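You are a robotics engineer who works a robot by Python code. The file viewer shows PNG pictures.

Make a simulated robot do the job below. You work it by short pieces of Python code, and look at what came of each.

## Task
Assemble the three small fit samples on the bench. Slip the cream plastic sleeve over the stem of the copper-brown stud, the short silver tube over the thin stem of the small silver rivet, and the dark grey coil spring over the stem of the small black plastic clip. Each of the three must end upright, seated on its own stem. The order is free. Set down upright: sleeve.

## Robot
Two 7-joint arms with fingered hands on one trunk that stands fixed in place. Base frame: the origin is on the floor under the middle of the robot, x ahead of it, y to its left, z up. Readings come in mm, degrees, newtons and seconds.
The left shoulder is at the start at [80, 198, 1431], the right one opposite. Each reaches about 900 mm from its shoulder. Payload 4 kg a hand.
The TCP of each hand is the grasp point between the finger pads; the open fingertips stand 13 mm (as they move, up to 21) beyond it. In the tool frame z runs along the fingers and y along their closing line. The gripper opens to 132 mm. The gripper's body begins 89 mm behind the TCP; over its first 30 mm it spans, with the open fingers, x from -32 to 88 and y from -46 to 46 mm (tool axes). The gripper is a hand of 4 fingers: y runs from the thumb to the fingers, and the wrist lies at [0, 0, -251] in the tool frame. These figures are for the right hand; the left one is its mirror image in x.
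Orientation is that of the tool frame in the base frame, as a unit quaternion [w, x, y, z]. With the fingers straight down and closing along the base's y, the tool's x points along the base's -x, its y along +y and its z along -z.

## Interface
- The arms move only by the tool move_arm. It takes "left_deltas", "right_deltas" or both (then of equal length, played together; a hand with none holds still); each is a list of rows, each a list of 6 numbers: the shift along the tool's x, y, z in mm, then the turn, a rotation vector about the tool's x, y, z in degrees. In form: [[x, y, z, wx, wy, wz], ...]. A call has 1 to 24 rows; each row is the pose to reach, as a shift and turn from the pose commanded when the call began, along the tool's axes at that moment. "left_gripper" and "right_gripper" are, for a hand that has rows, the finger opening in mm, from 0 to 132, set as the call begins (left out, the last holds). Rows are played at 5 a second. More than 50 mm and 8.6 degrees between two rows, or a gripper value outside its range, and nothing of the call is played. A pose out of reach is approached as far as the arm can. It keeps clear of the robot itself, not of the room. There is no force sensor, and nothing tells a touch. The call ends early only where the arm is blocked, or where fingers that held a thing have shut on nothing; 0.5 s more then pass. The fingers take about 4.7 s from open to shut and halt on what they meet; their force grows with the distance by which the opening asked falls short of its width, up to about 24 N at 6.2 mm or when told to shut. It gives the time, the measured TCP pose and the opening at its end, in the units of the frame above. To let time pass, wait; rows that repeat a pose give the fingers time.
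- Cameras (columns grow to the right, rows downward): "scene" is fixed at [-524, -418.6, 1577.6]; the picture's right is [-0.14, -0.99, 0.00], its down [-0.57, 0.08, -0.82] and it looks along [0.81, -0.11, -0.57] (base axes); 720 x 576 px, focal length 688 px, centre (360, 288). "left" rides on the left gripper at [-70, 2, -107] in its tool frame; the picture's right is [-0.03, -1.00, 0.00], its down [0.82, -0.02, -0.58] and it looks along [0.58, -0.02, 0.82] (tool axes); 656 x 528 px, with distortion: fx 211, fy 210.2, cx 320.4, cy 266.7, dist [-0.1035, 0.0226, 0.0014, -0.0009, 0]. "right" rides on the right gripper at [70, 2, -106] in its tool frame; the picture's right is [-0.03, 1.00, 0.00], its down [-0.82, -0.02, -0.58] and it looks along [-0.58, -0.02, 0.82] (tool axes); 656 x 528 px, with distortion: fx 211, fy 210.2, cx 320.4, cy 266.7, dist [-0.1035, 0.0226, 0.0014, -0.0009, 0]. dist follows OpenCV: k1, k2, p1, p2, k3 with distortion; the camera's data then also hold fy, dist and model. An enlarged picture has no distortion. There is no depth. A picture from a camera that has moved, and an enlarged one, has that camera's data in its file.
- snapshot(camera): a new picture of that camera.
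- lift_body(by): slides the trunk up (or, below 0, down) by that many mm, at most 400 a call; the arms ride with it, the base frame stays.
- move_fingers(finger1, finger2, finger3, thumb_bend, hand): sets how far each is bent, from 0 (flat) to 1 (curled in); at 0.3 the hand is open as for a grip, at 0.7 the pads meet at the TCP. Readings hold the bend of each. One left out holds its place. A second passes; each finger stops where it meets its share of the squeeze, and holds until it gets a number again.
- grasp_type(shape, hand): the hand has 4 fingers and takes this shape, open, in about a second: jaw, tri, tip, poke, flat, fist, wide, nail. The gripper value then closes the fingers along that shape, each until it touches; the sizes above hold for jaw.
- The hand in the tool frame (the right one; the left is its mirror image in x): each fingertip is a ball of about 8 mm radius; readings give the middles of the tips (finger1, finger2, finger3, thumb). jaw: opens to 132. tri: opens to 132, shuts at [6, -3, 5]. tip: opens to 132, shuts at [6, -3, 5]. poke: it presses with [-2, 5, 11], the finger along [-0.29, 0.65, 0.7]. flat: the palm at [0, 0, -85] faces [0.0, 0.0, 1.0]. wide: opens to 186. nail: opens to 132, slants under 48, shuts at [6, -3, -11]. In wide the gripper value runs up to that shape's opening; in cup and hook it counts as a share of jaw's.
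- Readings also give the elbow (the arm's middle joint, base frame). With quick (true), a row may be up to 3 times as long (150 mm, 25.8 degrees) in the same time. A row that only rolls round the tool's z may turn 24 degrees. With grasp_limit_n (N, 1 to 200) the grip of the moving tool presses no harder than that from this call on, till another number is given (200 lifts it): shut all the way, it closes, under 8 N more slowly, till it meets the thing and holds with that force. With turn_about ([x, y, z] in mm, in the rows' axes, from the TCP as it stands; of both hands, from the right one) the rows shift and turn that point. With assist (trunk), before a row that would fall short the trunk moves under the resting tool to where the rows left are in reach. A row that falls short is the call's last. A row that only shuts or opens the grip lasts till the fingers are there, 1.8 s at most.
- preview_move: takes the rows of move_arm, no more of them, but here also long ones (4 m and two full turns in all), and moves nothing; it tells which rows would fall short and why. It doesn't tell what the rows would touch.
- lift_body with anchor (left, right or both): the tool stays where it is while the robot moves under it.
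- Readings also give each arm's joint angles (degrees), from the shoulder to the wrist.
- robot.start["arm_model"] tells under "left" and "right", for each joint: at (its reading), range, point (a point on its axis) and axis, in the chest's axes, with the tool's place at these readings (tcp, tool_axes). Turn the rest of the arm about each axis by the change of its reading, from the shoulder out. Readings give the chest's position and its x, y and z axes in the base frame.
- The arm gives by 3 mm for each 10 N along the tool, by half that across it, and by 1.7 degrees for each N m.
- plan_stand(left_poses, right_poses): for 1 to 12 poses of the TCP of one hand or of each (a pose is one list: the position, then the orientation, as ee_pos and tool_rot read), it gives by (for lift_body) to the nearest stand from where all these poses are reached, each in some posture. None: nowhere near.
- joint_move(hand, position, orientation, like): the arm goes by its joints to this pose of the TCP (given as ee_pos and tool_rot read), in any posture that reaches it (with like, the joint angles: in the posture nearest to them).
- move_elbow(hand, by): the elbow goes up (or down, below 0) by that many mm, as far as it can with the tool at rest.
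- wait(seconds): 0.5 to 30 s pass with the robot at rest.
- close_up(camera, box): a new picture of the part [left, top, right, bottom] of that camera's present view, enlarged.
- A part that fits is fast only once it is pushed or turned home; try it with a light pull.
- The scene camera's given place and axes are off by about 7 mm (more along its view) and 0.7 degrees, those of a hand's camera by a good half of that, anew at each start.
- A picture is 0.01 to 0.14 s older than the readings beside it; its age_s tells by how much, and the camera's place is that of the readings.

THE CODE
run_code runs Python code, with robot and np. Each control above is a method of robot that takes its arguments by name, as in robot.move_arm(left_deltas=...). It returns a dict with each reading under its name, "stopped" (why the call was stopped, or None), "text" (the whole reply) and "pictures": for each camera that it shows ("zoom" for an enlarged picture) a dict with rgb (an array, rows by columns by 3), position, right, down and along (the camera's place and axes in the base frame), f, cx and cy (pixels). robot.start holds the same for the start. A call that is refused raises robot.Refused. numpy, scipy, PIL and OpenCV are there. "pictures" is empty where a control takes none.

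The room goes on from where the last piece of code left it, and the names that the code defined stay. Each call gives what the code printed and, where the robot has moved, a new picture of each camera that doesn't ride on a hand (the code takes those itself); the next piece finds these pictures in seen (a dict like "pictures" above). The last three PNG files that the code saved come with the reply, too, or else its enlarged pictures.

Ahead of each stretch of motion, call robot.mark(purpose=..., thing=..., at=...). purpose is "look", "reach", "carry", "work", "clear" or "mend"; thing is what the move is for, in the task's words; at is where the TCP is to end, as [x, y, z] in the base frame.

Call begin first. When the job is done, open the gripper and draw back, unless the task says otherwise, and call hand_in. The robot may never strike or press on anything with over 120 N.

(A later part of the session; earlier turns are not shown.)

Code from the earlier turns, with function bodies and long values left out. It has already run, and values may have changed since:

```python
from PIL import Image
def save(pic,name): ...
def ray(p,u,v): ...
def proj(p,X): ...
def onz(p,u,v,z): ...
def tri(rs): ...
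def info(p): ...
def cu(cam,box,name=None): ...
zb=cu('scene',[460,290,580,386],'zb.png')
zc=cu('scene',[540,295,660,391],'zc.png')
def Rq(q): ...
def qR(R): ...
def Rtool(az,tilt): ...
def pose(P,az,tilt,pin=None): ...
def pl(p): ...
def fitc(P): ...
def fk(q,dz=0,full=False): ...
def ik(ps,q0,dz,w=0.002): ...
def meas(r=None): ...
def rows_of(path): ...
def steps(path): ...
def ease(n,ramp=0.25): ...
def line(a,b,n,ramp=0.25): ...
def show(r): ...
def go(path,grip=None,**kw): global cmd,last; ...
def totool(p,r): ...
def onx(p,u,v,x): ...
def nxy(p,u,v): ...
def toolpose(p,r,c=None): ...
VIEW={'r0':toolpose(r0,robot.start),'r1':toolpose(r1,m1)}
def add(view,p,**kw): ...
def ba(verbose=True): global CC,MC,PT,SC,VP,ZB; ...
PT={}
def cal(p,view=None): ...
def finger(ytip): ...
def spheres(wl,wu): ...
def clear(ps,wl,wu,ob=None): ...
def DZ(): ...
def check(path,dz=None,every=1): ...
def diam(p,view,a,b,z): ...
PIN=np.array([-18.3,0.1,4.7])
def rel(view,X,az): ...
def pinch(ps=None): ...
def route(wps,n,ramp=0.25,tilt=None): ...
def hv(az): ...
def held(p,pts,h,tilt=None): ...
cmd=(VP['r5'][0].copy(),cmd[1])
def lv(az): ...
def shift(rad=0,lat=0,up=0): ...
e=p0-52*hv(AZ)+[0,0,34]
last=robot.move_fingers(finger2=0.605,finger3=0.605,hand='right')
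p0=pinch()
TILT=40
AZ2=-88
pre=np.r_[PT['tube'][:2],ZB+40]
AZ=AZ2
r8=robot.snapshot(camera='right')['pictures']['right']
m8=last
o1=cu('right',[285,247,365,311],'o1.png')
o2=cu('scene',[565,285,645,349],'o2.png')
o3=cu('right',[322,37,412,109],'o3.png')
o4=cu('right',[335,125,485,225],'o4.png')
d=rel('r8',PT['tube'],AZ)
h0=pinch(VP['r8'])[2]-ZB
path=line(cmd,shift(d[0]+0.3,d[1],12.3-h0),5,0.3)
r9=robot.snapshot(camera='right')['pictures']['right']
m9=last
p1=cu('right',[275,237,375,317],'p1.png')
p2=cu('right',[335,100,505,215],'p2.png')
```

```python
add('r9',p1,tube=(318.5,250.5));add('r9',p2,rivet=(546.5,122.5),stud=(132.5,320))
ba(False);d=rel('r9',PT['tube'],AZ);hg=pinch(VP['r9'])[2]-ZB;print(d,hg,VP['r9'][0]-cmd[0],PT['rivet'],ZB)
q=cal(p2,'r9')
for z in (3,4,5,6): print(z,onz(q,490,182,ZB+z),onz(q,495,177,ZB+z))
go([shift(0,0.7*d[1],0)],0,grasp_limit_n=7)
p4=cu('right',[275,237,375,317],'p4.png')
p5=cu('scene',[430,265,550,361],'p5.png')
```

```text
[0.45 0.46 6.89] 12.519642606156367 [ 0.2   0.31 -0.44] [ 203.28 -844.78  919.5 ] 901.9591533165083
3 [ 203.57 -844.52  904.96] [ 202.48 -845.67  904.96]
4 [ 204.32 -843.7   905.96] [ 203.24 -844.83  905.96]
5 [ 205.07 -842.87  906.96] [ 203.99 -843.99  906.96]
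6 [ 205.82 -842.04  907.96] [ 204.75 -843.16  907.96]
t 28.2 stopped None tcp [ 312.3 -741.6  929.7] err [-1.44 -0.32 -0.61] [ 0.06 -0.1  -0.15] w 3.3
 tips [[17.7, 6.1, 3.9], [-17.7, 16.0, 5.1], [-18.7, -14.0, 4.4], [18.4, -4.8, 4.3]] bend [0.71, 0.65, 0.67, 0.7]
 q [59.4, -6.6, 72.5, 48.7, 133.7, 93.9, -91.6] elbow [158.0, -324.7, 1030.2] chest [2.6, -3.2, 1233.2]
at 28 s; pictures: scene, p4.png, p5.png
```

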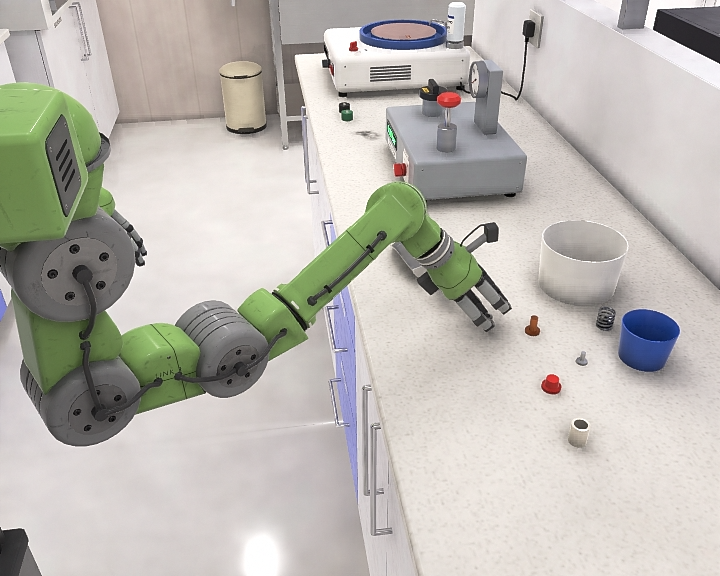

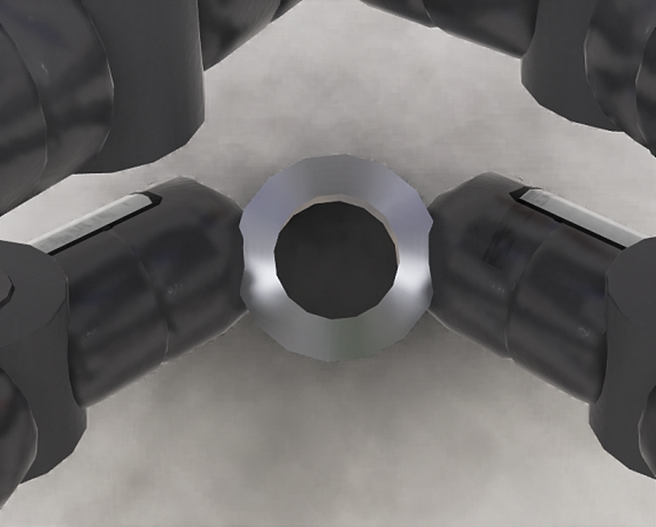

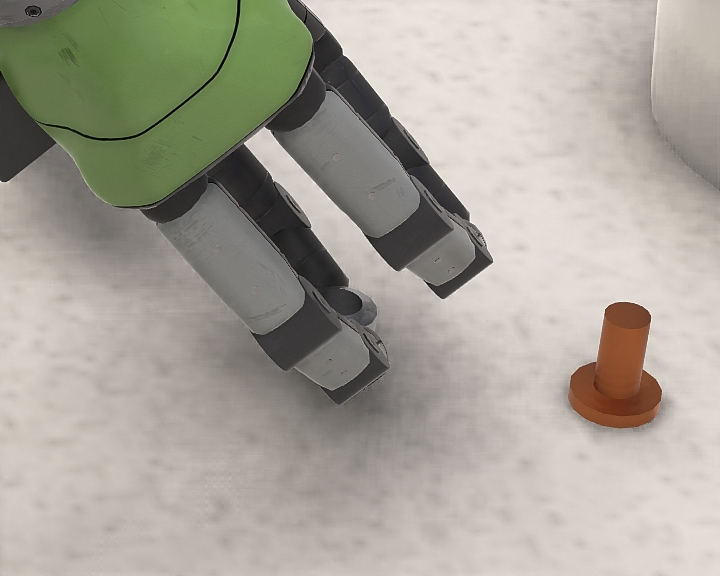

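```python
def inhand(p,u,v,h):
    R=Rtool(0,TILT);return onz(cal(p,(-R.apply(PIN),R)),u,v,h)
tp=inhand(p4,337,256.5,6.9);print(tp)
cmd=(cmd[0]+[0.2,0.1,-0.5],cmd[1])
AZ2=-88
T=np.r_[PT['rivet'][:2],0]-tp[0]*hv(AZ2)-tp[1]*lv(AZ2)
p0=pinch();u=(T-p0)*[1,1,0];u/=np.linalg.norm(u)
path=route([[*p0,AZ],[*(p0+[0,0,12]),AZ],[*(p0+28*u+[0,0,42]),AZ],[*(T-28*u+[0,0,955]),AZ2],[*(T+[0,0,937.5]),AZ2]],13,0.3);check(path)
print([clear(p,17,0) for p in path[-5:]])
robot.mark(purpose='carry',thing='short silver tube',at=[float(v) for v in pose(T+[0,0,918],AZ2,TILT)[0]])
go(path);AZ=AZ2
r10=robot.snapshot(camera='right')['pictures']['right'];m10=last;save(r10,'r10.png')
q1=cu('right',[296,253,356,301],'q1.png')
q2=cu('scene',[525,300,645,396],'q2.png')
VIEW['r10']=toolpose(r10,m10);print(VIEW['r10'][0],cmd[0])
```

```text
[-0.12 -1.24  6.9 ]
qmin [  59.   -6.   61.   36.  133.   86. -104.] qmax [ 77.  15.  75.  48. 147.  98. -92.] e 0.0 step [22.23  0.  ]
every row is in reach
right fingertips at the last pose, as now bent (base frame): [[199.0, -873.0, 962.0], [188.0, -846.0, 938.0], [218.0, -845.0, 938.0], [210.0, -873.0, 961.0]]
[{'beaker': 84.6, 'cup': 47.4}, {'beaker': 87.4, 'cup': 33.1}, {'beaker': 88.8, 'cup': 22.6}, {'beaker': 90.2, 'cup': 17.3}, {'beaker': 90.7, 'cup': 16.0}]
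t 31.3 stopped None tcp [ 204.1 -855.7  955. ] err [-0.91  0.14  2.14] [ 0.13 -0.18 -0.12] w 2.9
 tips [[17.7, 7.2, 5.0], [-18.1, 16.3, 5.5], [-17.1, -15.4, 5.6], [18.4, -5.8, 5.2]] bend [0.7, 0.65, 0.66, 0.7]
 q [76.8, 14.2, 61.7, 36.9, 147.3, 87.1, -104.5] elbow [130.0, -404.7, 1063.8] chest [2.3, -3.7, 1233.2]
[ 204.48 -855.72  954.91] [ 205.01 -855.84  952.86]
at 31 s; pictures: scene, r10.png, q1.png, q2.png
```

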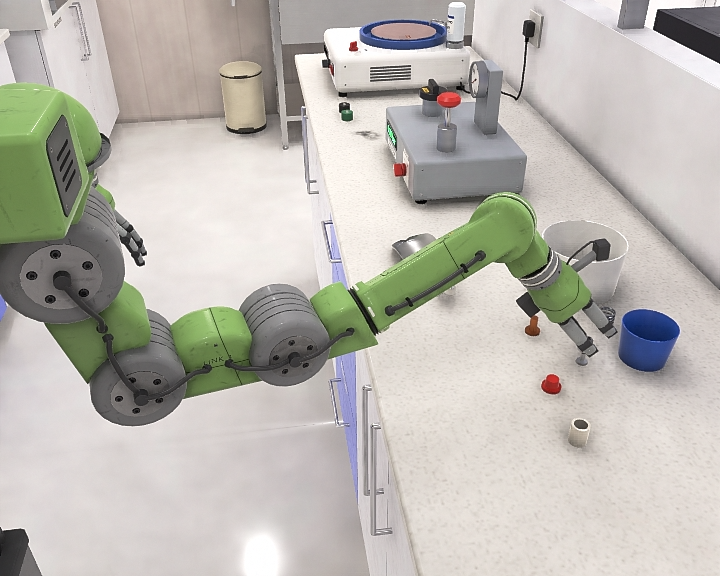

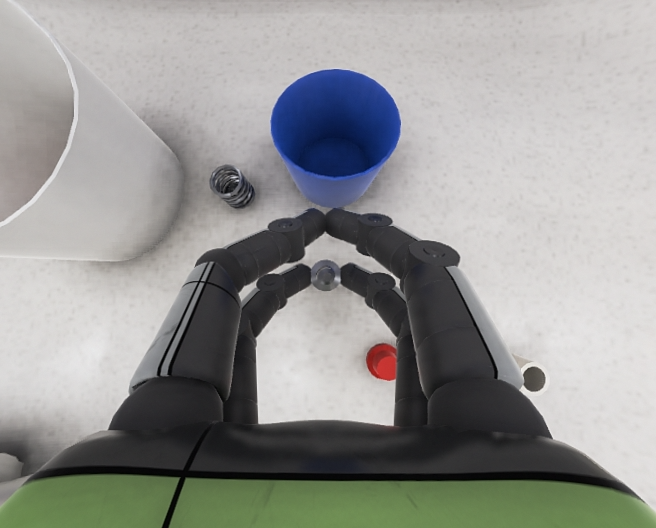

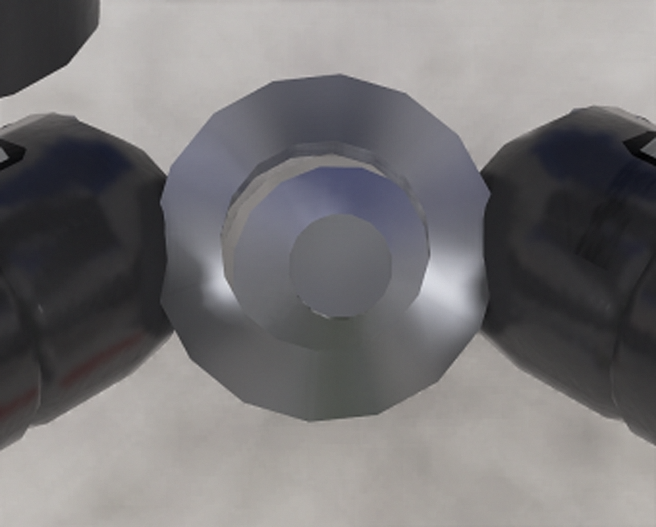

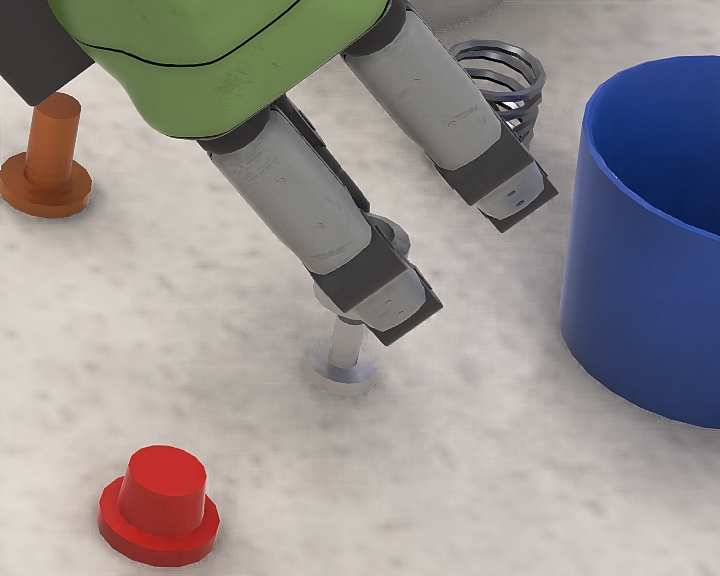

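```python
q3=cu('right',[195,150,275,214],'q3.png');q4=cu('right',[355,335,425,391],'q4.png')
add('r10',q1,rivet=(340.5,265));ba(False)
d=rel('r10',PT['rivet'],AZ);print(d,pinch(VP['r10']),VP['r10'][0]-cmd[0])
print('top',inhand(q1,326,245.5,6.9),'outer',inhand(q1,325.5,247.5,4))
print('bottom',held(q1,[(223,250),(240,197),(285,160),(330,154),(378,167),(412,198),(427,245)],-12.5))
```

```text
[  0.18  -1.84 -20.18] [ 204.81 -844.67  939.54] [0.23 0.18 2.04]
top [ 0.3  -0.86  6.9 ] outer [ 0.32 -0.84  4.  ]
bottom (array([ 0.57, -0.86]), np.float64(6.619108532821021), np.float64(0.051147856423039914))
at 31 s; pictures: q3.png, q4.png
```

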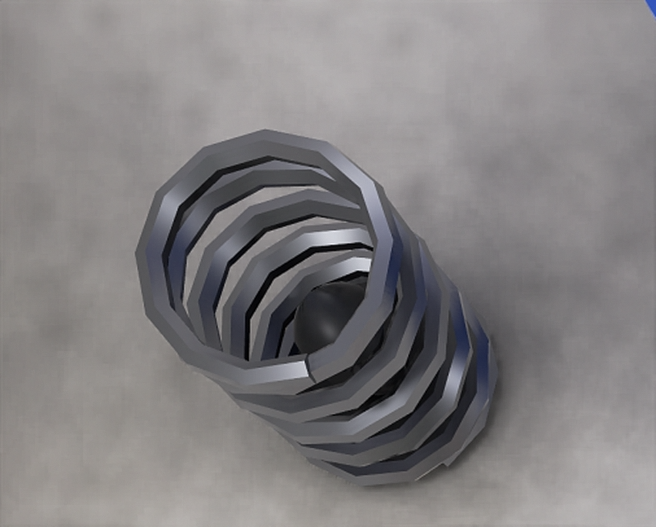

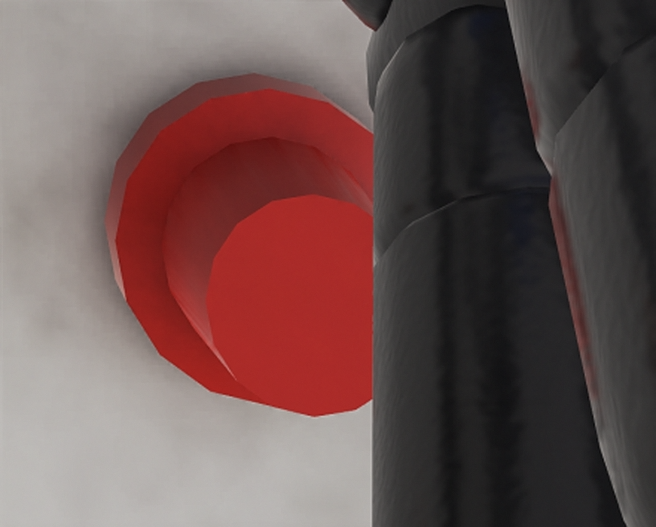

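```python
PT['spr2']=np.array([280.7,-915,930.7])
add('S',o2,spr2=(380,240));add('r8',o3,spr2=(336,173));add('r10',q3,spr2=(267.5,262));add('r10',q4,red=(311,305.5))
ba(False);d=rel('r10',PT['rivet'],AZ);h0=pinch(VP['r10'])[2]-ZB;print(d,h0,VP['r10'][0]-cmd[0])
p0=pinch();c=(d[0]-0.5)*hv(AZ)+(d[1]+0.86)*lv(AZ);dz=(3.2+12.5)-h0
path=route([[*p0,AZ],[*(p0+c+[0,0,-5]),AZ],[*(p0+c+[0,0,dz]),AZ]],7,0.3);check(path)
go(path)
r11=robot.snapshot(camera='right')['pictures']['right'];m11=last
s1=cu('right',[296,253,356,301],'s1.png')
s2=cu('scene',[525,300,645,396],'s2.png')
s3=cu('right',[178,135,263,203],'s3.png')
VIEW['r11']=toolpose(r11,m11);print(VIEW['r11'][0],cmd[0])
```

```text
[  0.16  -1.83 -20.45] 37.877162568446465 [0.22 0.13 2.2 ]
qmin [  77.   14.   59.   37.  147.   83. -104.] qmax [  77.   15.   61.   37.  148.   86. -103.] e 0.0 step [4.55 0.  ]
every row is in reach
right fingertips at the last pose, as now bent (base frame): [[197.0, -873.0, 939.0], [187.0, -847.0, 915.0], [218.0, -846.0, 915.0], [210.0, -873.0, 939.0]]
t 33.0 stopped None tcp [ 203.5 -855.5  931.4] err [-0.52  0.04  0.71] [-0.04 -0.3   0.01] w 3.4
 tips [[17.7, 7.2, 5.0], [-18.6, 16.3, 4.8], [-17.8, -15.5, 4.6], [18.4, -5.8, 5.2]] bend [0.7, 0.65, 0.66, 0.7]
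 q [76.9, 13.1, 59.7, 37.5, 148.5, 84.0, -103.1] elbow [128.0, -401.7, 1055.6] chest [2.2, -3.3, 1233.3]
[ 204.24 -855.46  931.62] [ 204.02 -855.54  930.69]
at 33 s; pictures: scene, s1.png, s2.png, s3.png
```

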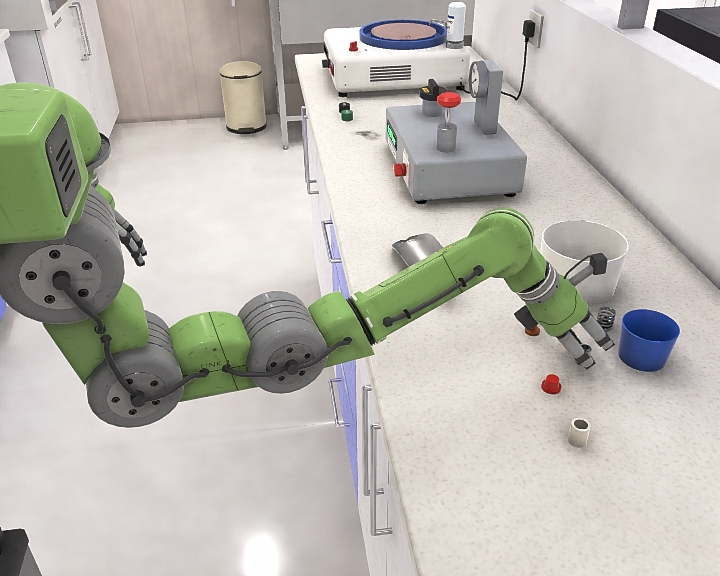

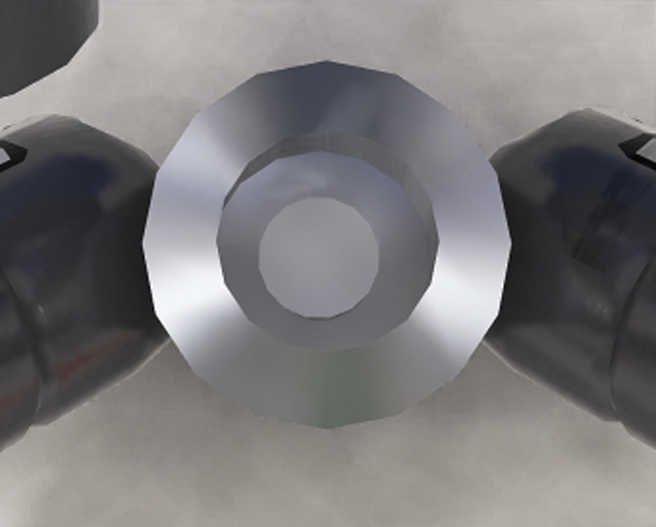

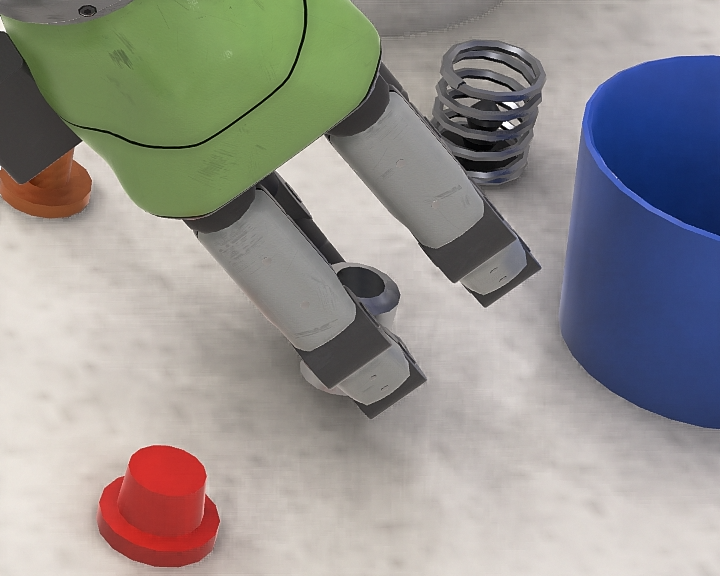

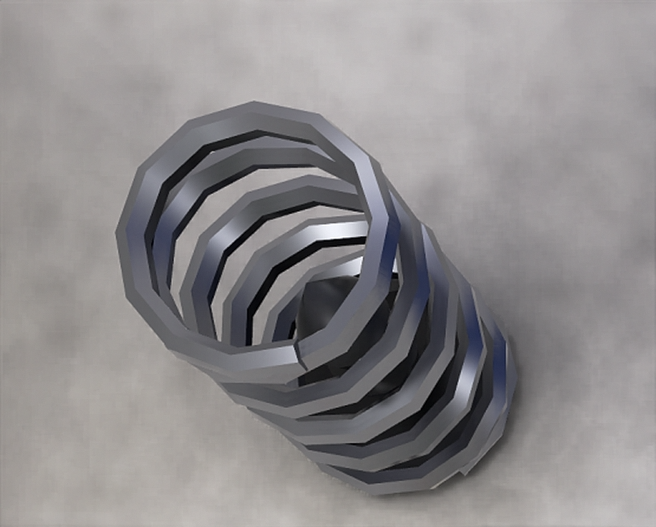

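```python
add('r11',s3,spr2=(256,237));add('r11',s1,rivet=(319,257));ba(False)
print('pinch',pinch(VP['r11']),'ZB',ZB,'rivet',PT['rivet'],'tube0',PT['tube'])
print('tube top',tri([ray(cal(s2,'S'),360,281),ray(cal(s1,'r11'),328,241.5)]))
print('ang dia',215/o1['f'],206/p1['f'],207/p4['f'],348/q1['f'],368/s1['f'],'stem',103/q1['f'],120/s1['f'],q1['f'],s1['f'])
s4=cu('scene',[555,330,615,378],'s4.png')
Image.fromarray(zb['rgb'][110:250,90:230]).resize((700,700),Image.BICUBIC).save('tb.png')
Image.fromarray(zc['rgb'][315:445,185:315]).resize((700,700),Image.BICUBIC).save('rv.png')
```

```text
pinch [ 203.6  -844.88  916.89] ZB 901.7611793376072 rivet [ 203.09 -844.76  919.22] tube0 [ 313.57 -730.45  921.2 ]
tube top (array([ 202.73, -844.86,  930.7 ]), [np.float64(0.2747587265205104), np.float64(0.2747587265204928)])
ang dia 0.1252621766487998 0.15058479532163743 0.1513157894736842 0.15166042011679595 0.16037653621546238 stem 0.04488799790813214 0.05229669659199861 2294.6 2294.6
at 33 s; pictures: s4.png, tb.png, rv.png
```

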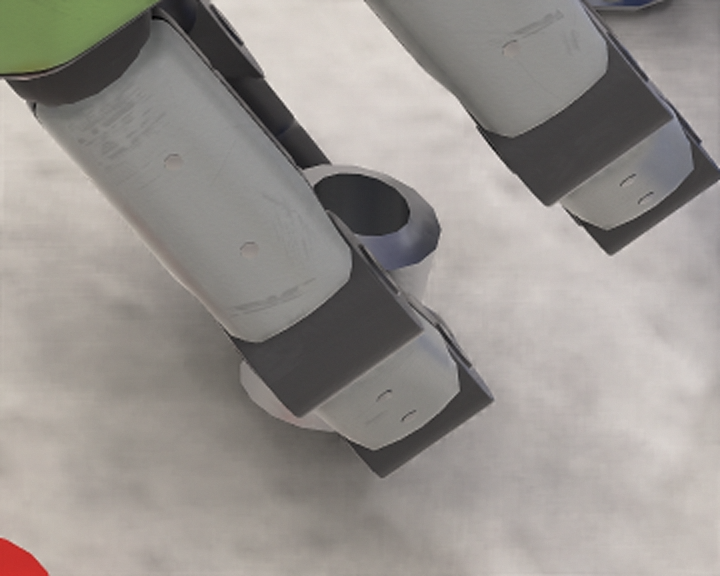

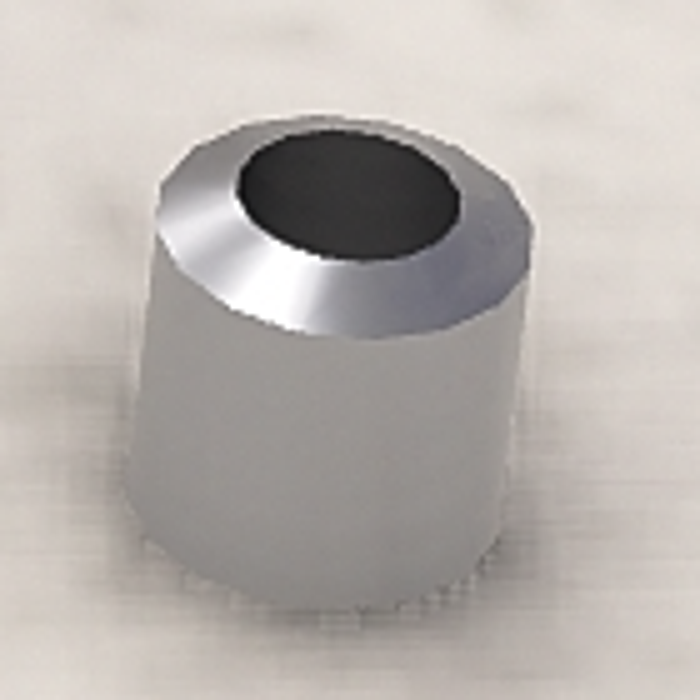

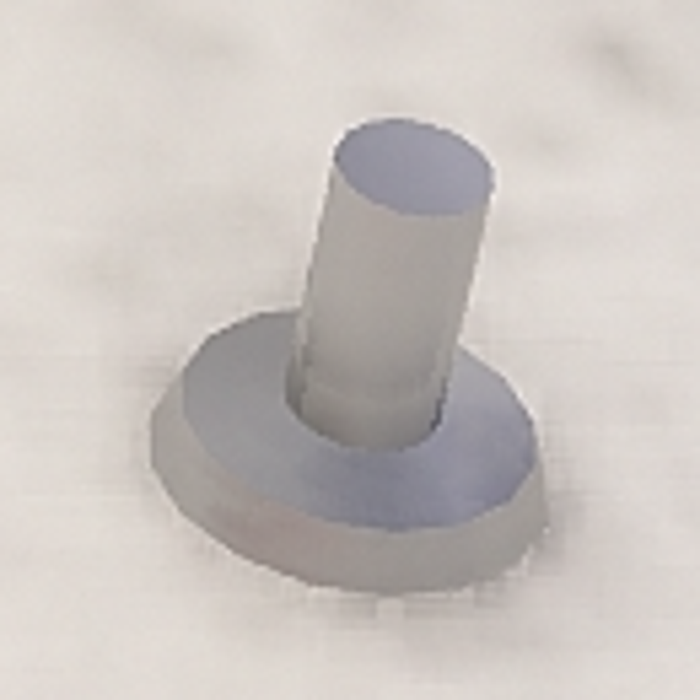

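```python
robot.mark(purpose='clear',thing='short silver tube',at=[float(v) for v in cmd[0]])
go([cmd],30)
s5=cu('right',[296,253,356,301],'s5.png')
s6=cu('scene',[555,330,615,378],'s6.png')
```

```text
t 34.1 stopped None tcp [ 204.  -855.6  931.8] err [-0.02 -0.06  1.11] [-0.02 -0.18 -0.12] w 30.7
 tips [[18.2, 21.9, 4.8], [-17.9, 23.3, 5.4], [-17.6, -22.4, 5.7], [17.3, -23.1, 4.8]] bend [0.61, 0.61, 0.61, 0.61]
 q [76.9, 13.1, 59.7, 37.5, 148.5, 83.9, -103.0] elbow [128.0, -401.7, 1055.6] chest [2.3, -3.6, 1233.2]
at 34 s; pictures: scene, s5.png, s6.png
```

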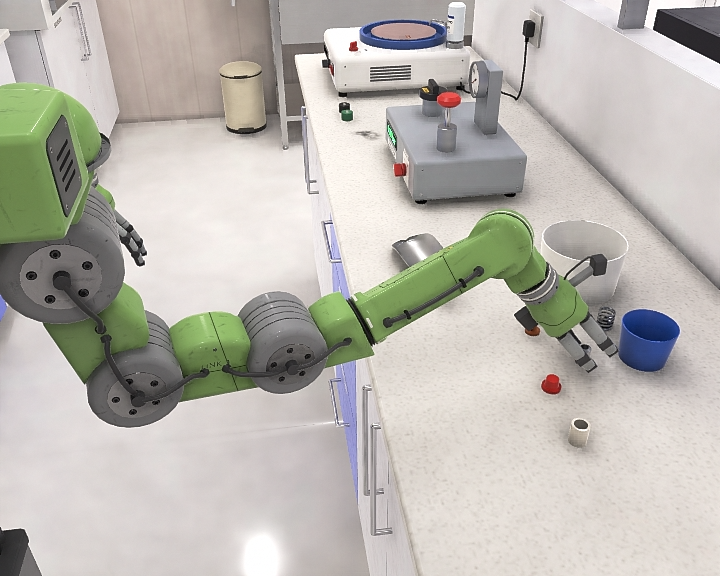

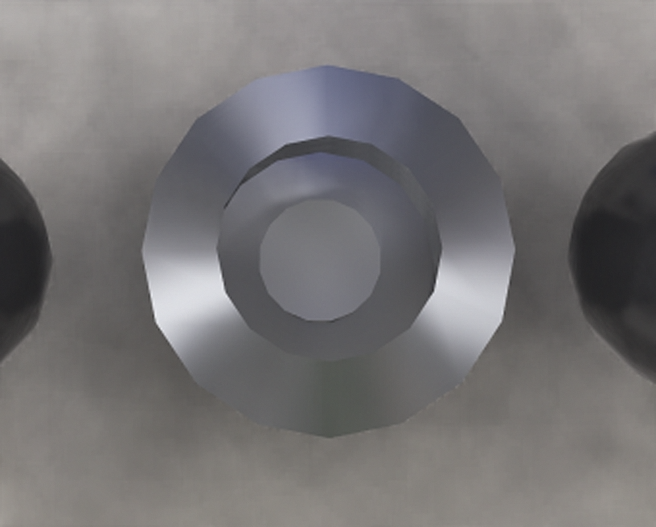

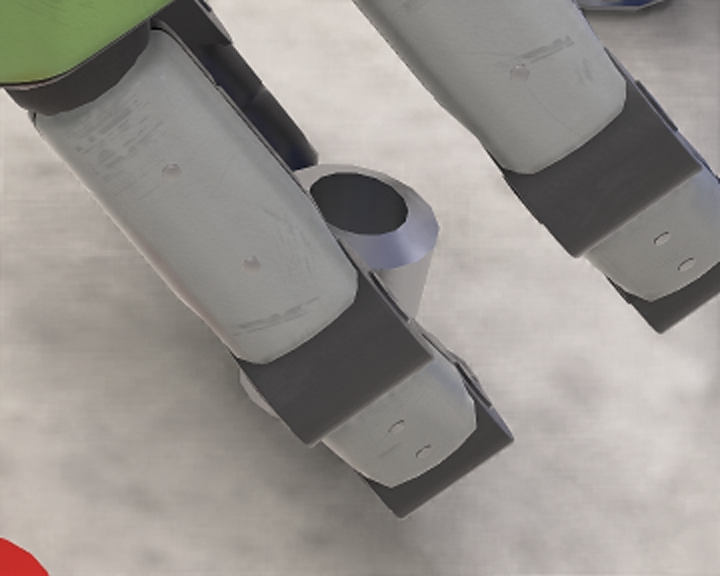

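```python
robot.mark(purpose='work',thing='short silver tube',at=[float(v) for v in cmd[0]+[0,0,14]])
go(line(cmd,shift(0,-0.5,27),4,0.3))
go([cmd],0,grasp_limit_n=12)
r12=robot.snapshot(camera='right')['pictures']['right'];m12=last
t1=cu('right',[291,249,361,305],'t1.png')
t2=cu('scene',[545,315,625,379],'t2.png')
t3=cu('right',[195,150,275,214],'t3.png')
VIEW['r12']=toolpose(r12,m12);print(pinch(VIEW['r12']),pinch())
```

```text
t 35.3 stopped None tcp [ 203.2 -856.   958.1] err [-0.32 -0.44  0.41] [-0.02 -0.12  0.03] w 31.0
 tips [[17.8, 22.3, 5.0], [-17.9, 23.3, 5.4], [-17.6, -22.4, 5.7], [17.3, -23.1, 4.8]] bend [0.61, 0.61, 0.61, 0.61]
 q [77.0, 14.1, 61.9, 37.3, 147.2, 87.7, -105.0] elbow [128.5, -405.3, 1063.0] chest [2.3, -3.7, 1233.2]
t 37.2 stopped None tcp [ 203.2 -856.   957.9] err [-0.32 -0.44  0.21] [-0.12 -0.33  0.19] w 0.0
 tips [[17.5, 7.4, 5.3], [-19.0, 5.6, 5.9], [-18.2, -5.9, 5.6], [18.1, -5.2, 5.0]] bend [0.7, 0.7, 0.71, 0.7]
 q [77.0, 14.1, 61.9, 37.2, 147.2, 87.7, -105.0] elbow [128.5, -405.3, 1063.0] chest [2.3, -3.7, 1233.2]
[ 202.82 -844.67  942.24] [ 203.04 -844.57  942.32]
at 37 s; pictures: scene, t1.png, t2.png, t3.png
```

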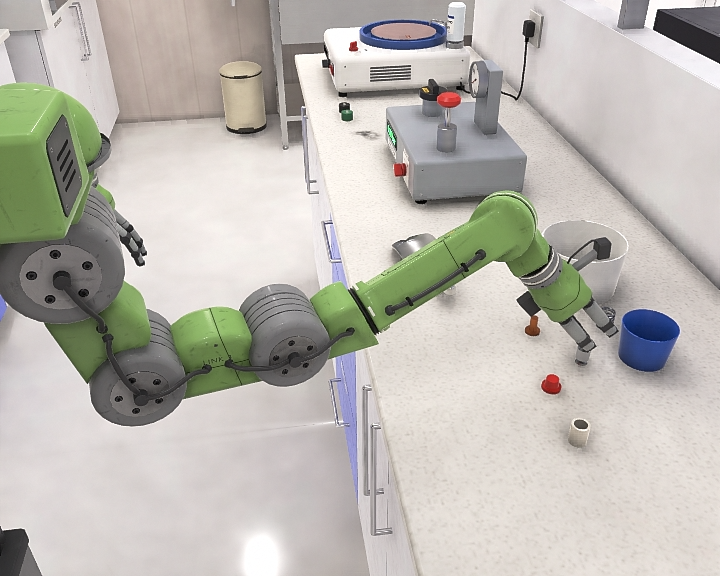

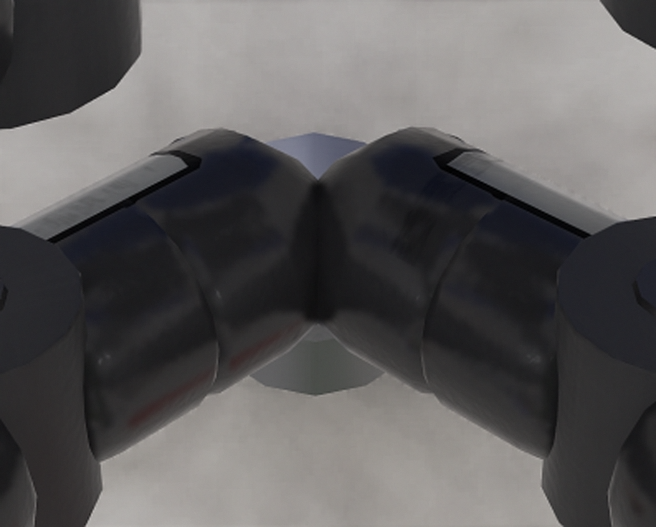

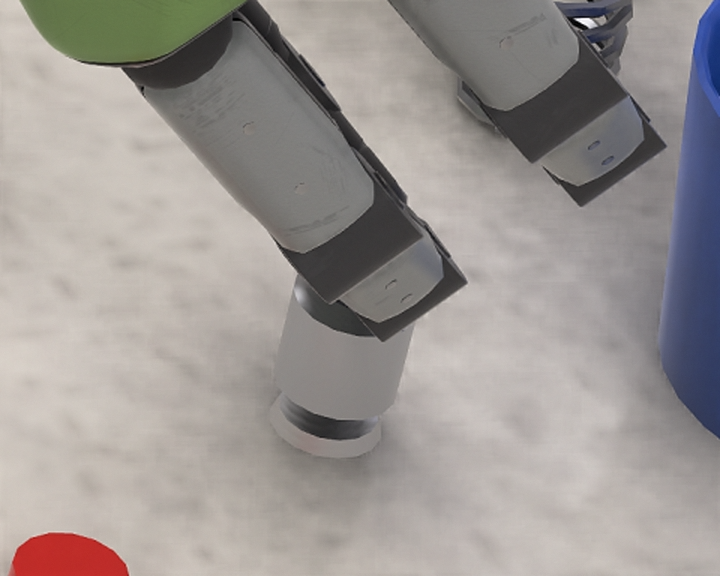

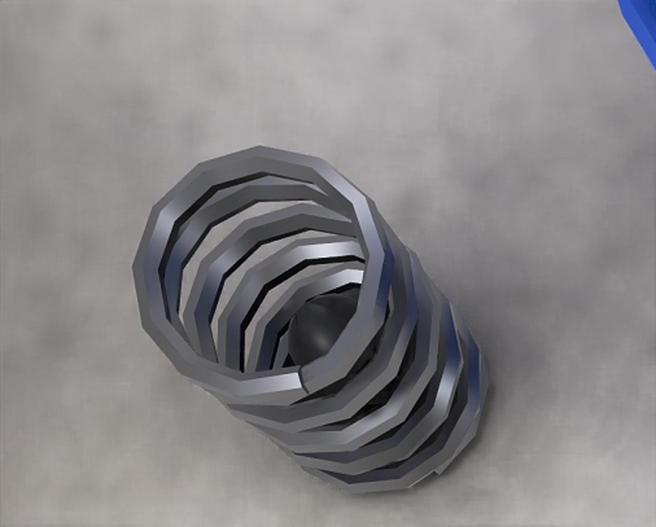

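```python
add('r12',t3,spr2=(263,275));ba(False);pz=pinch(VP['r12'])[2];print(pinch(VP['r12']))
d=inhand(t1,315,263.5,928-pz);print(d,inhand(t1,318,251,0))
go(line(cmd,shift(d[0]-0.3,0,932.5-pz),6,0.3))
r13=robot.snapshot(camera='right')['pictures']['right'];m13=last
u1=cu('right',[291,249,361,305],'u1.png')
u2=cu('scene',[545,315,625,379],'u2.png')
u3=cu('right',[190,145,270,209],'u3.png')
VIEW['r13']=toolpose(r13,m13);print(pinch(VIEW['r13']),pinch())
```

```text
[ 202.88 -844.73  942.31]
[  0.03  -0.01 -14.31] [ 0.38 -0.28  0.  ]
t 38.9 stopped None tcp [ 204.7 -857.2  952.7] err [ 1.19 -1.91  4.82] [-0.38 -0.28  0.08] w 0.0
 tips [[17.5, 7.4, 5.3], [-17.7, 6.2, 3.9], [-17.9, -6.1, 4.2], [18.3, -5.9, 4.9]] bend [0.7, 0.71, 0.71, 0.7]
 q [77.0, 13.8, 61.3, 37.5, 147.6, 86.6, -104.5] elbow [128.2, -406.8, 1063.3] chest [2.1, -2.7, 1233.3]
[ 203.12 -845.53  937.62] [ 203.03 -844.3   932.52]
at 39 s; pictures: scene, u1.png, u2.png, u3.png
```

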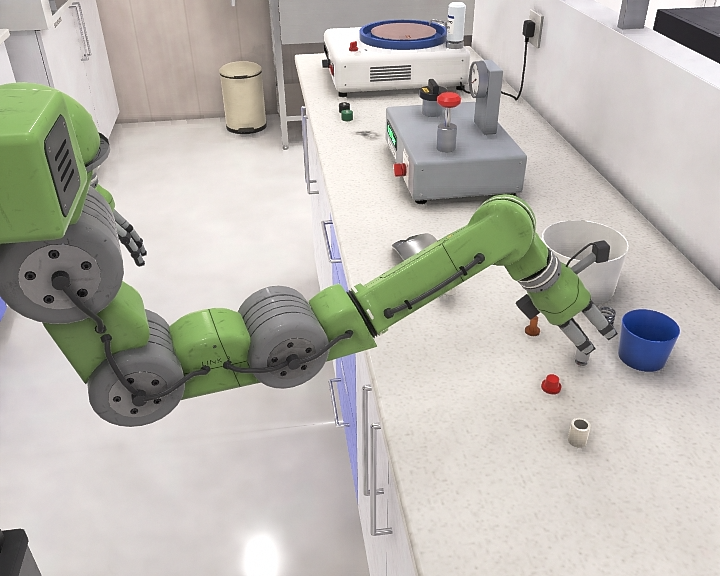

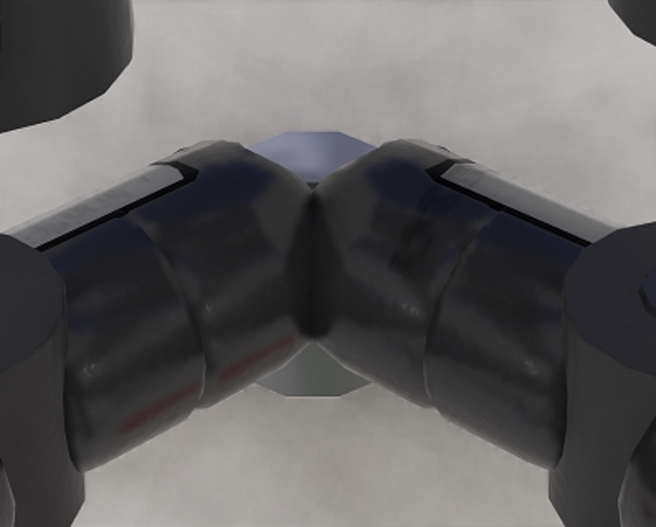

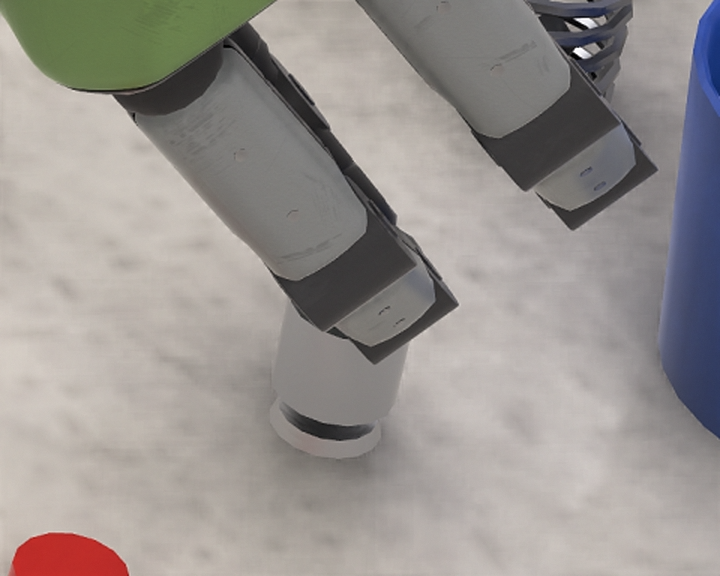

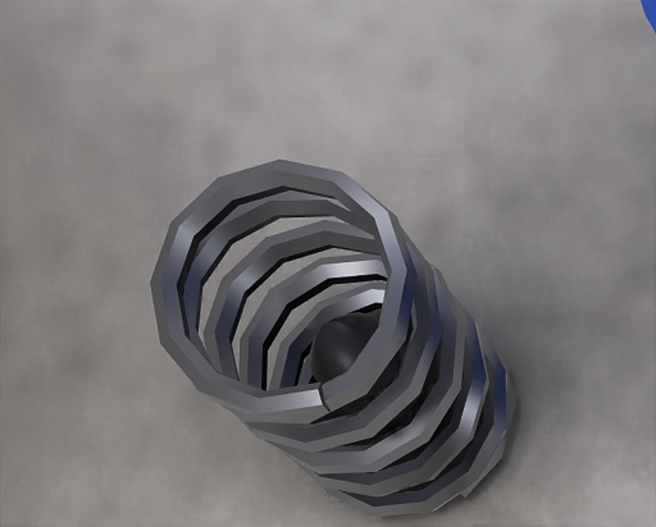

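```python
go(line(cmd,shift(-0.6,0,-4.5),3,0.3))
r14=robot.snapshot(camera='right')['pictures']['right'];m14=last
v1=cu('right',[291,249,361,305],'v1.png')
v2=cu('scene',[545,315,625,379],'v2.png')
print(pinch(toolpose(r14,m14)),pinch())
```

```text
t 40.0 stopped None tcp [ 203.4 -856.9  951.3] err [-0.09 -2.21  7.92] [-0.53 -0.19 -0.12] w 0.0
 tips [[17.5, 7.4, 5.3], [-17.7, 6.2, 3.9], [-17.9, -6.1, 4.2], [18.3, -5.9, 4.9]] bend [0.7, 0.71, 0.71, 0.7]
 q [77.0, 13.9, 61.0, 37.5, 147.7, 86.1, -104.2] elbow [128.2, -406.8, 1063.3] chest [2.1, -1.3, 1233.4]
[ 203.22 -845.95  936.36] [ 203.01 -843.7   928.02]
at 40 s; pictures: scene, v1.png, v2.png
```

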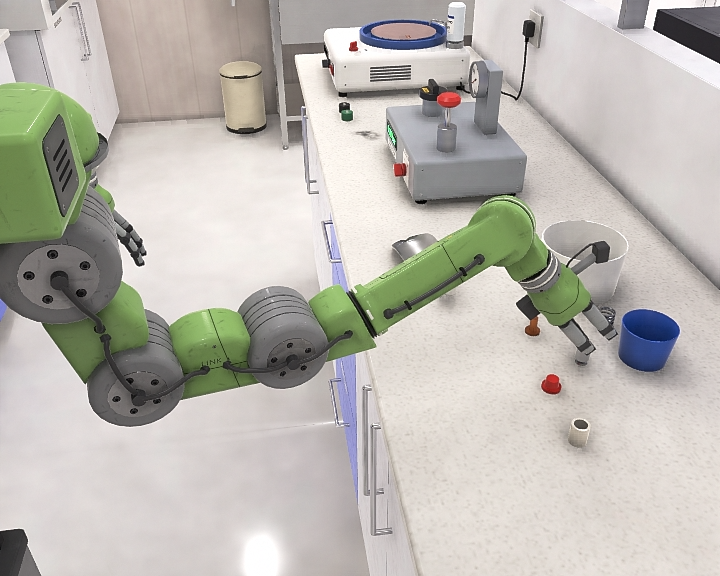

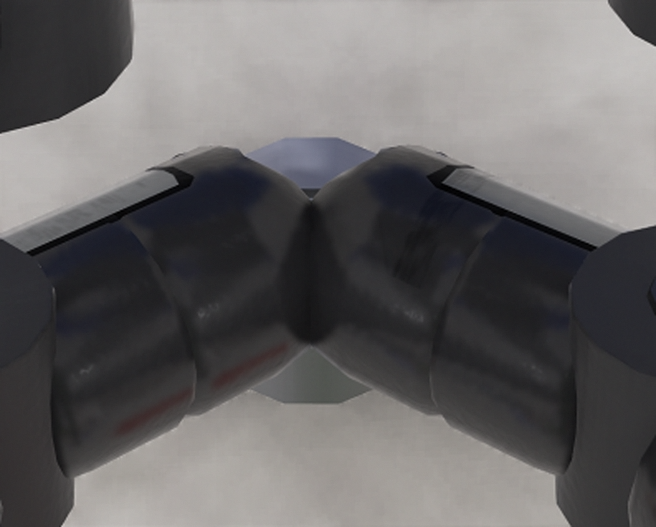

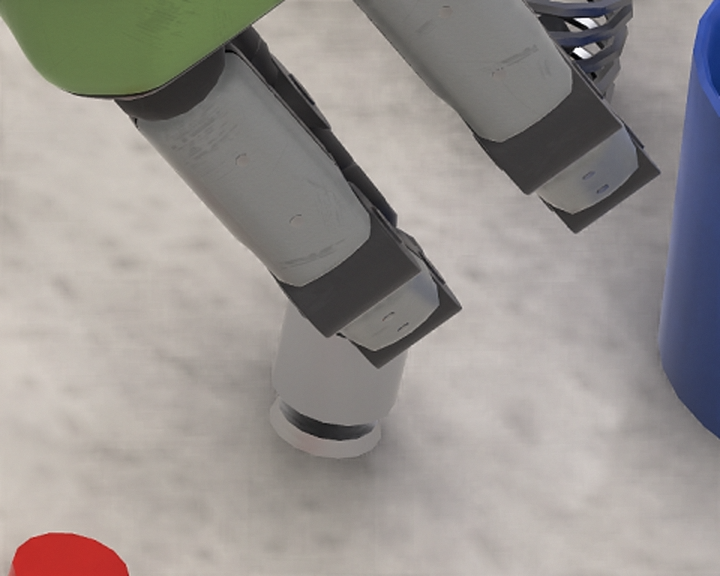

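```python
up=shift(0.8,0,20)
robot.mark(purpose='clear',thing='short silver tube',at=[float(v) for v in up[0]])
go(line(cmd,up,4,0.3))
w0=cu('scene',[545,315,625,379],'w0.png')
AZ2=-99
T=np.r_[PT['sleeve'][:2],0];p0=pinch();u=(T-p0)*[1,1,0];u/=np.linalg.norm(u)
path=route([[*p0,AZ],[*(p0+25*u+[0,0,17]),AZ-1.5],[*(T-28*u+[0,0,968]),AZ2+1],[*(T+[0,0,947]),AZ2],[*(T+[0,0,ZB+19.5]),AZ2]],14,0.35);check(path)
print([clear(p,42,42) for p in path[:5]])
```

```text
t 41.3 stopped None tcp [ 203.4 -857.3  963.4] err [-0.12 -1.82  0.02] [ 0.13 -0.12  0.03] w 0.3
 tips [[17.5, 7.4, 5.3], [-18.2, 6.3, 3.8], [-18.1, -7.0, 4.6], [18.3, -5.9, 4.9]] bend [0.7, 0.71, 0.71, 0.7]
 q [77.0, 14.7, 62.1, 37.1, 146.9, 88.5, -105.4] elbow [127.5, -403.3, 1070.3] chest [2.1, -2.5, 1232.5]
qmin [  77.  -10.   62.   37.  143.   89. -112.] qmax [  90.   15.   77.   53.  147.   98. -105.] e 0.0 step [23.68  1.96]
every row is in reach
right fingertips at the last pose, as now bent (base frame): [[43.0, -802.0, 945.0], [48.0, -774.0, 923.0], [62.0, -776.0, 923.0], [56.0, -804.0, 945.0]]
[{'beaker': 85.1, 'cup': 23.5}, {'beaker': 90.8, 'cup': 28.3}, {'beaker': 100.6, 'cup': 32.8}, {'beaker': 114.7, 'cup': 37.7}, {'beaker': 134.2, 'cup': 45.6}]
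at 41 s; pictures: scene, w0.png
```

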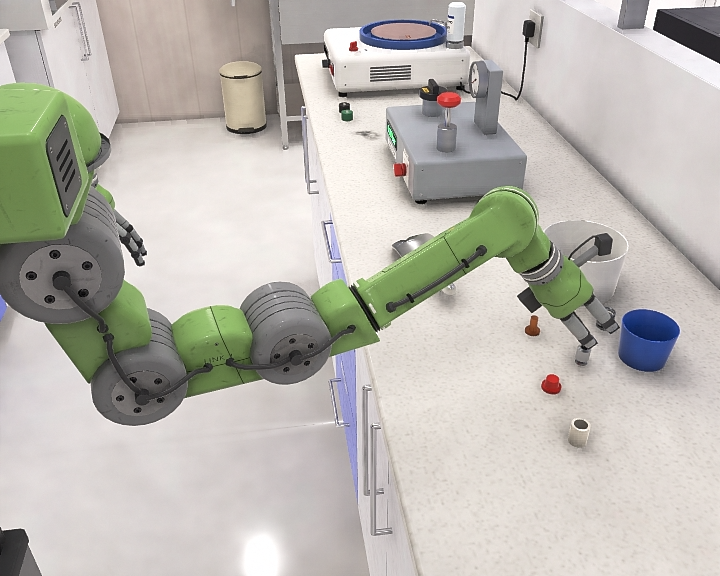

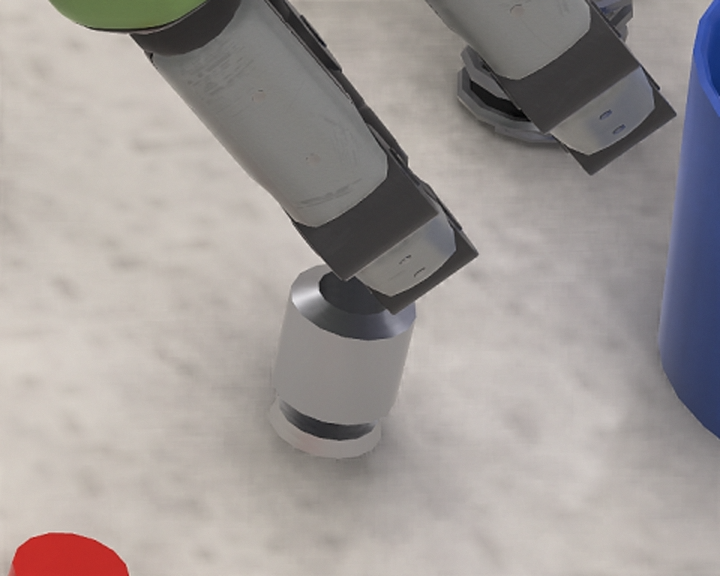

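```python
robot.mark(purpose='reach',thing='cream plastic sleeve',at=[float(v) for v in path[-1][0]])
go(path,40);AZ=AZ2
r15=robot.snapshot(camera='right')['pictures']['right'];m15=last;save(r15,'r15.png')
w1=cu('right',[275,237,375,317],'w1.png')
w2=cu('right',[110,170,230,300],'w2.png')
VIEW['r15']=toolpose(r15,m15);print(pinch(VIEW['r15']),pinch())
```

```text
t 44.6 stopped None tcp [  52.9 -786.1  937.2] err [-0.24 -0.44  0.58] [-0.09 -0.06  0.04] w 39.9
 tips [[18.3, 28.0, 4.3], [-18.2, 28.3, 5.0], [-18.2, -27.7, 5.0], [17.4, -27.2, 5.0]] bend [0.58, 0.58, 0.58, 0.58]
 q [90.5, -10.6, 75.4, 51.5, 147.3, 91.2, -109.1] elbow [79.9, -329.8, 1028.4] chest [1.7, -2.0, 1232.6]
[  54.5  -775.35  922.58] [  54.76 -774.78  921.26]
at 45 s; pictures: scene, r15.png, w1.png, w2.png
```

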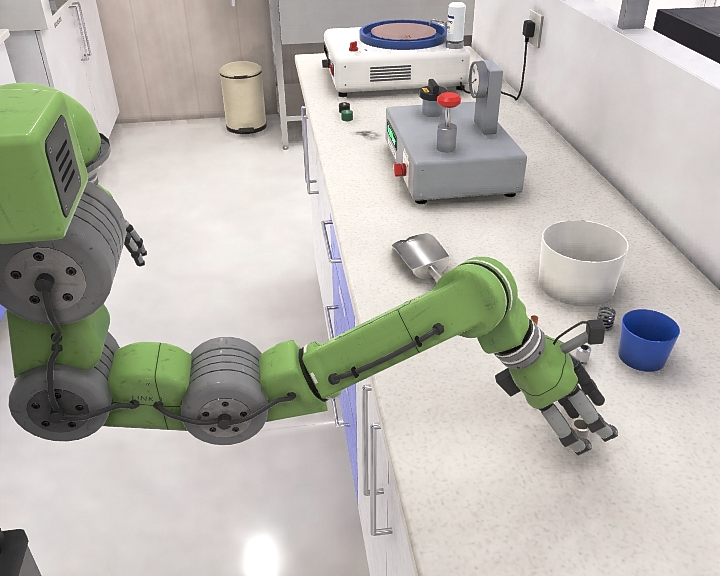

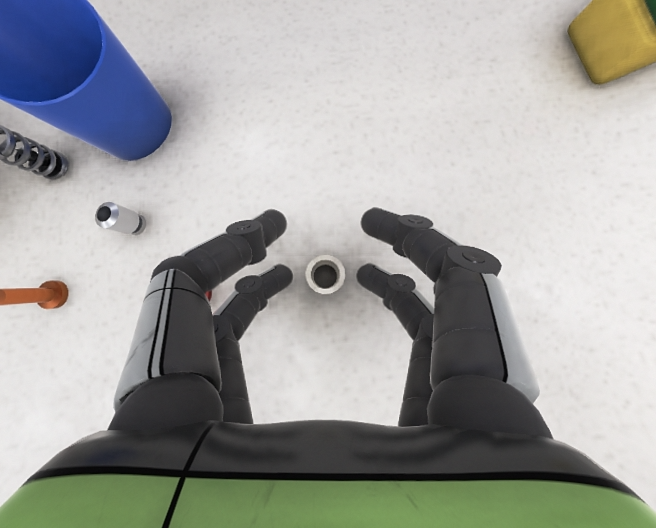

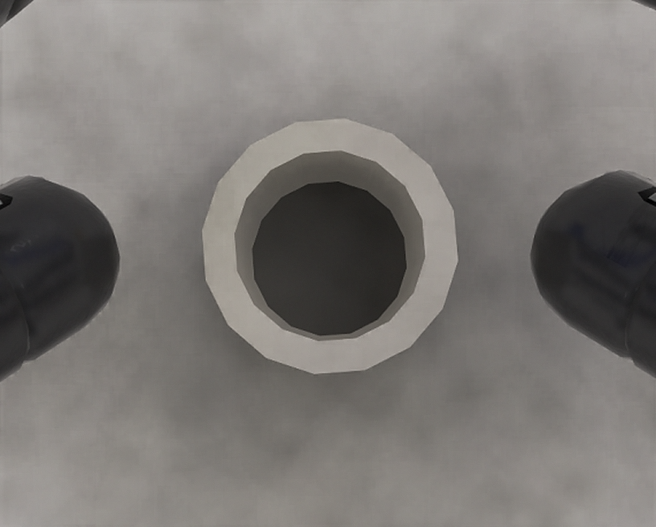

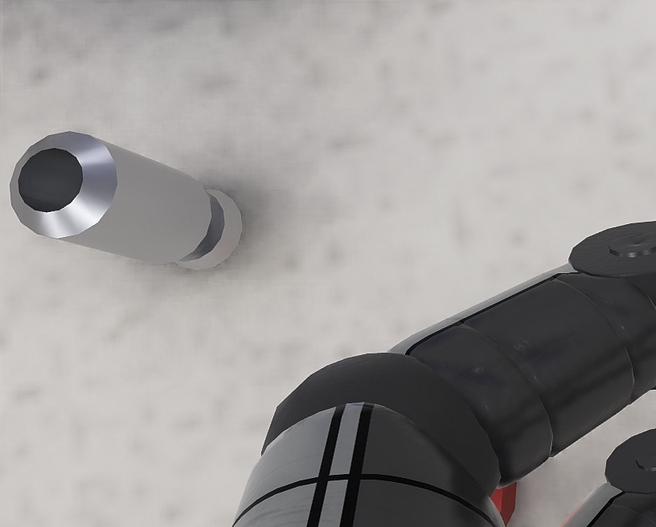

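```python
add('r15',w1,sleeve=(330,246),sleeve_b=(329,258.5));ba(False)
d=rel('r15',PT['sleeve'],AZ);hg=pinch(VP['r15'])[2]-ZB;print(d,hg,VP['r15'][0]-cmd[0],PT['stud'],ZB)
q=cal(p2,'r9')
for z in (3,4,5): print(z,onz(q,107,386,ZB+z))
go([cmd],0,grasp_limit_n=7)
w3=cu('right',[275,237,375,317],'w3.png')
```

```text
[ 0.8  -0.58  8.42] 20.892433251518696 [0.3  0.26 1.31] [ 284.79 -798.2   929.03] 901.6503649651407
3 [ 284.53 -798.41  904.65]
4 [ 284.72 -797.9   905.65]
5 [ 284.91 -797.39  906.65]
t 46.7 stopped None tcp [  52.8 -786.2  937. ] err [-0.34 -0.54  0.38] [-0.09 -0.06  0.04] w 6.5
 tips [[18.4, 6.4, 3.6], [-18.1, 18.6, 4.1], [-17.6, -16.5, 5.3], [18.7, -7.4, 4.0]] bend [0.71, 0.64, 0.65, 0.7]
 q [90.5, -10.6, 75.4, 51.5, 147.3, 91.2, -109.1] elbow [79.9, -329.8, 1028.4] chest [1.7, -2.1, 1232.5]
at 47 s; pictures: scene, w3.png
```

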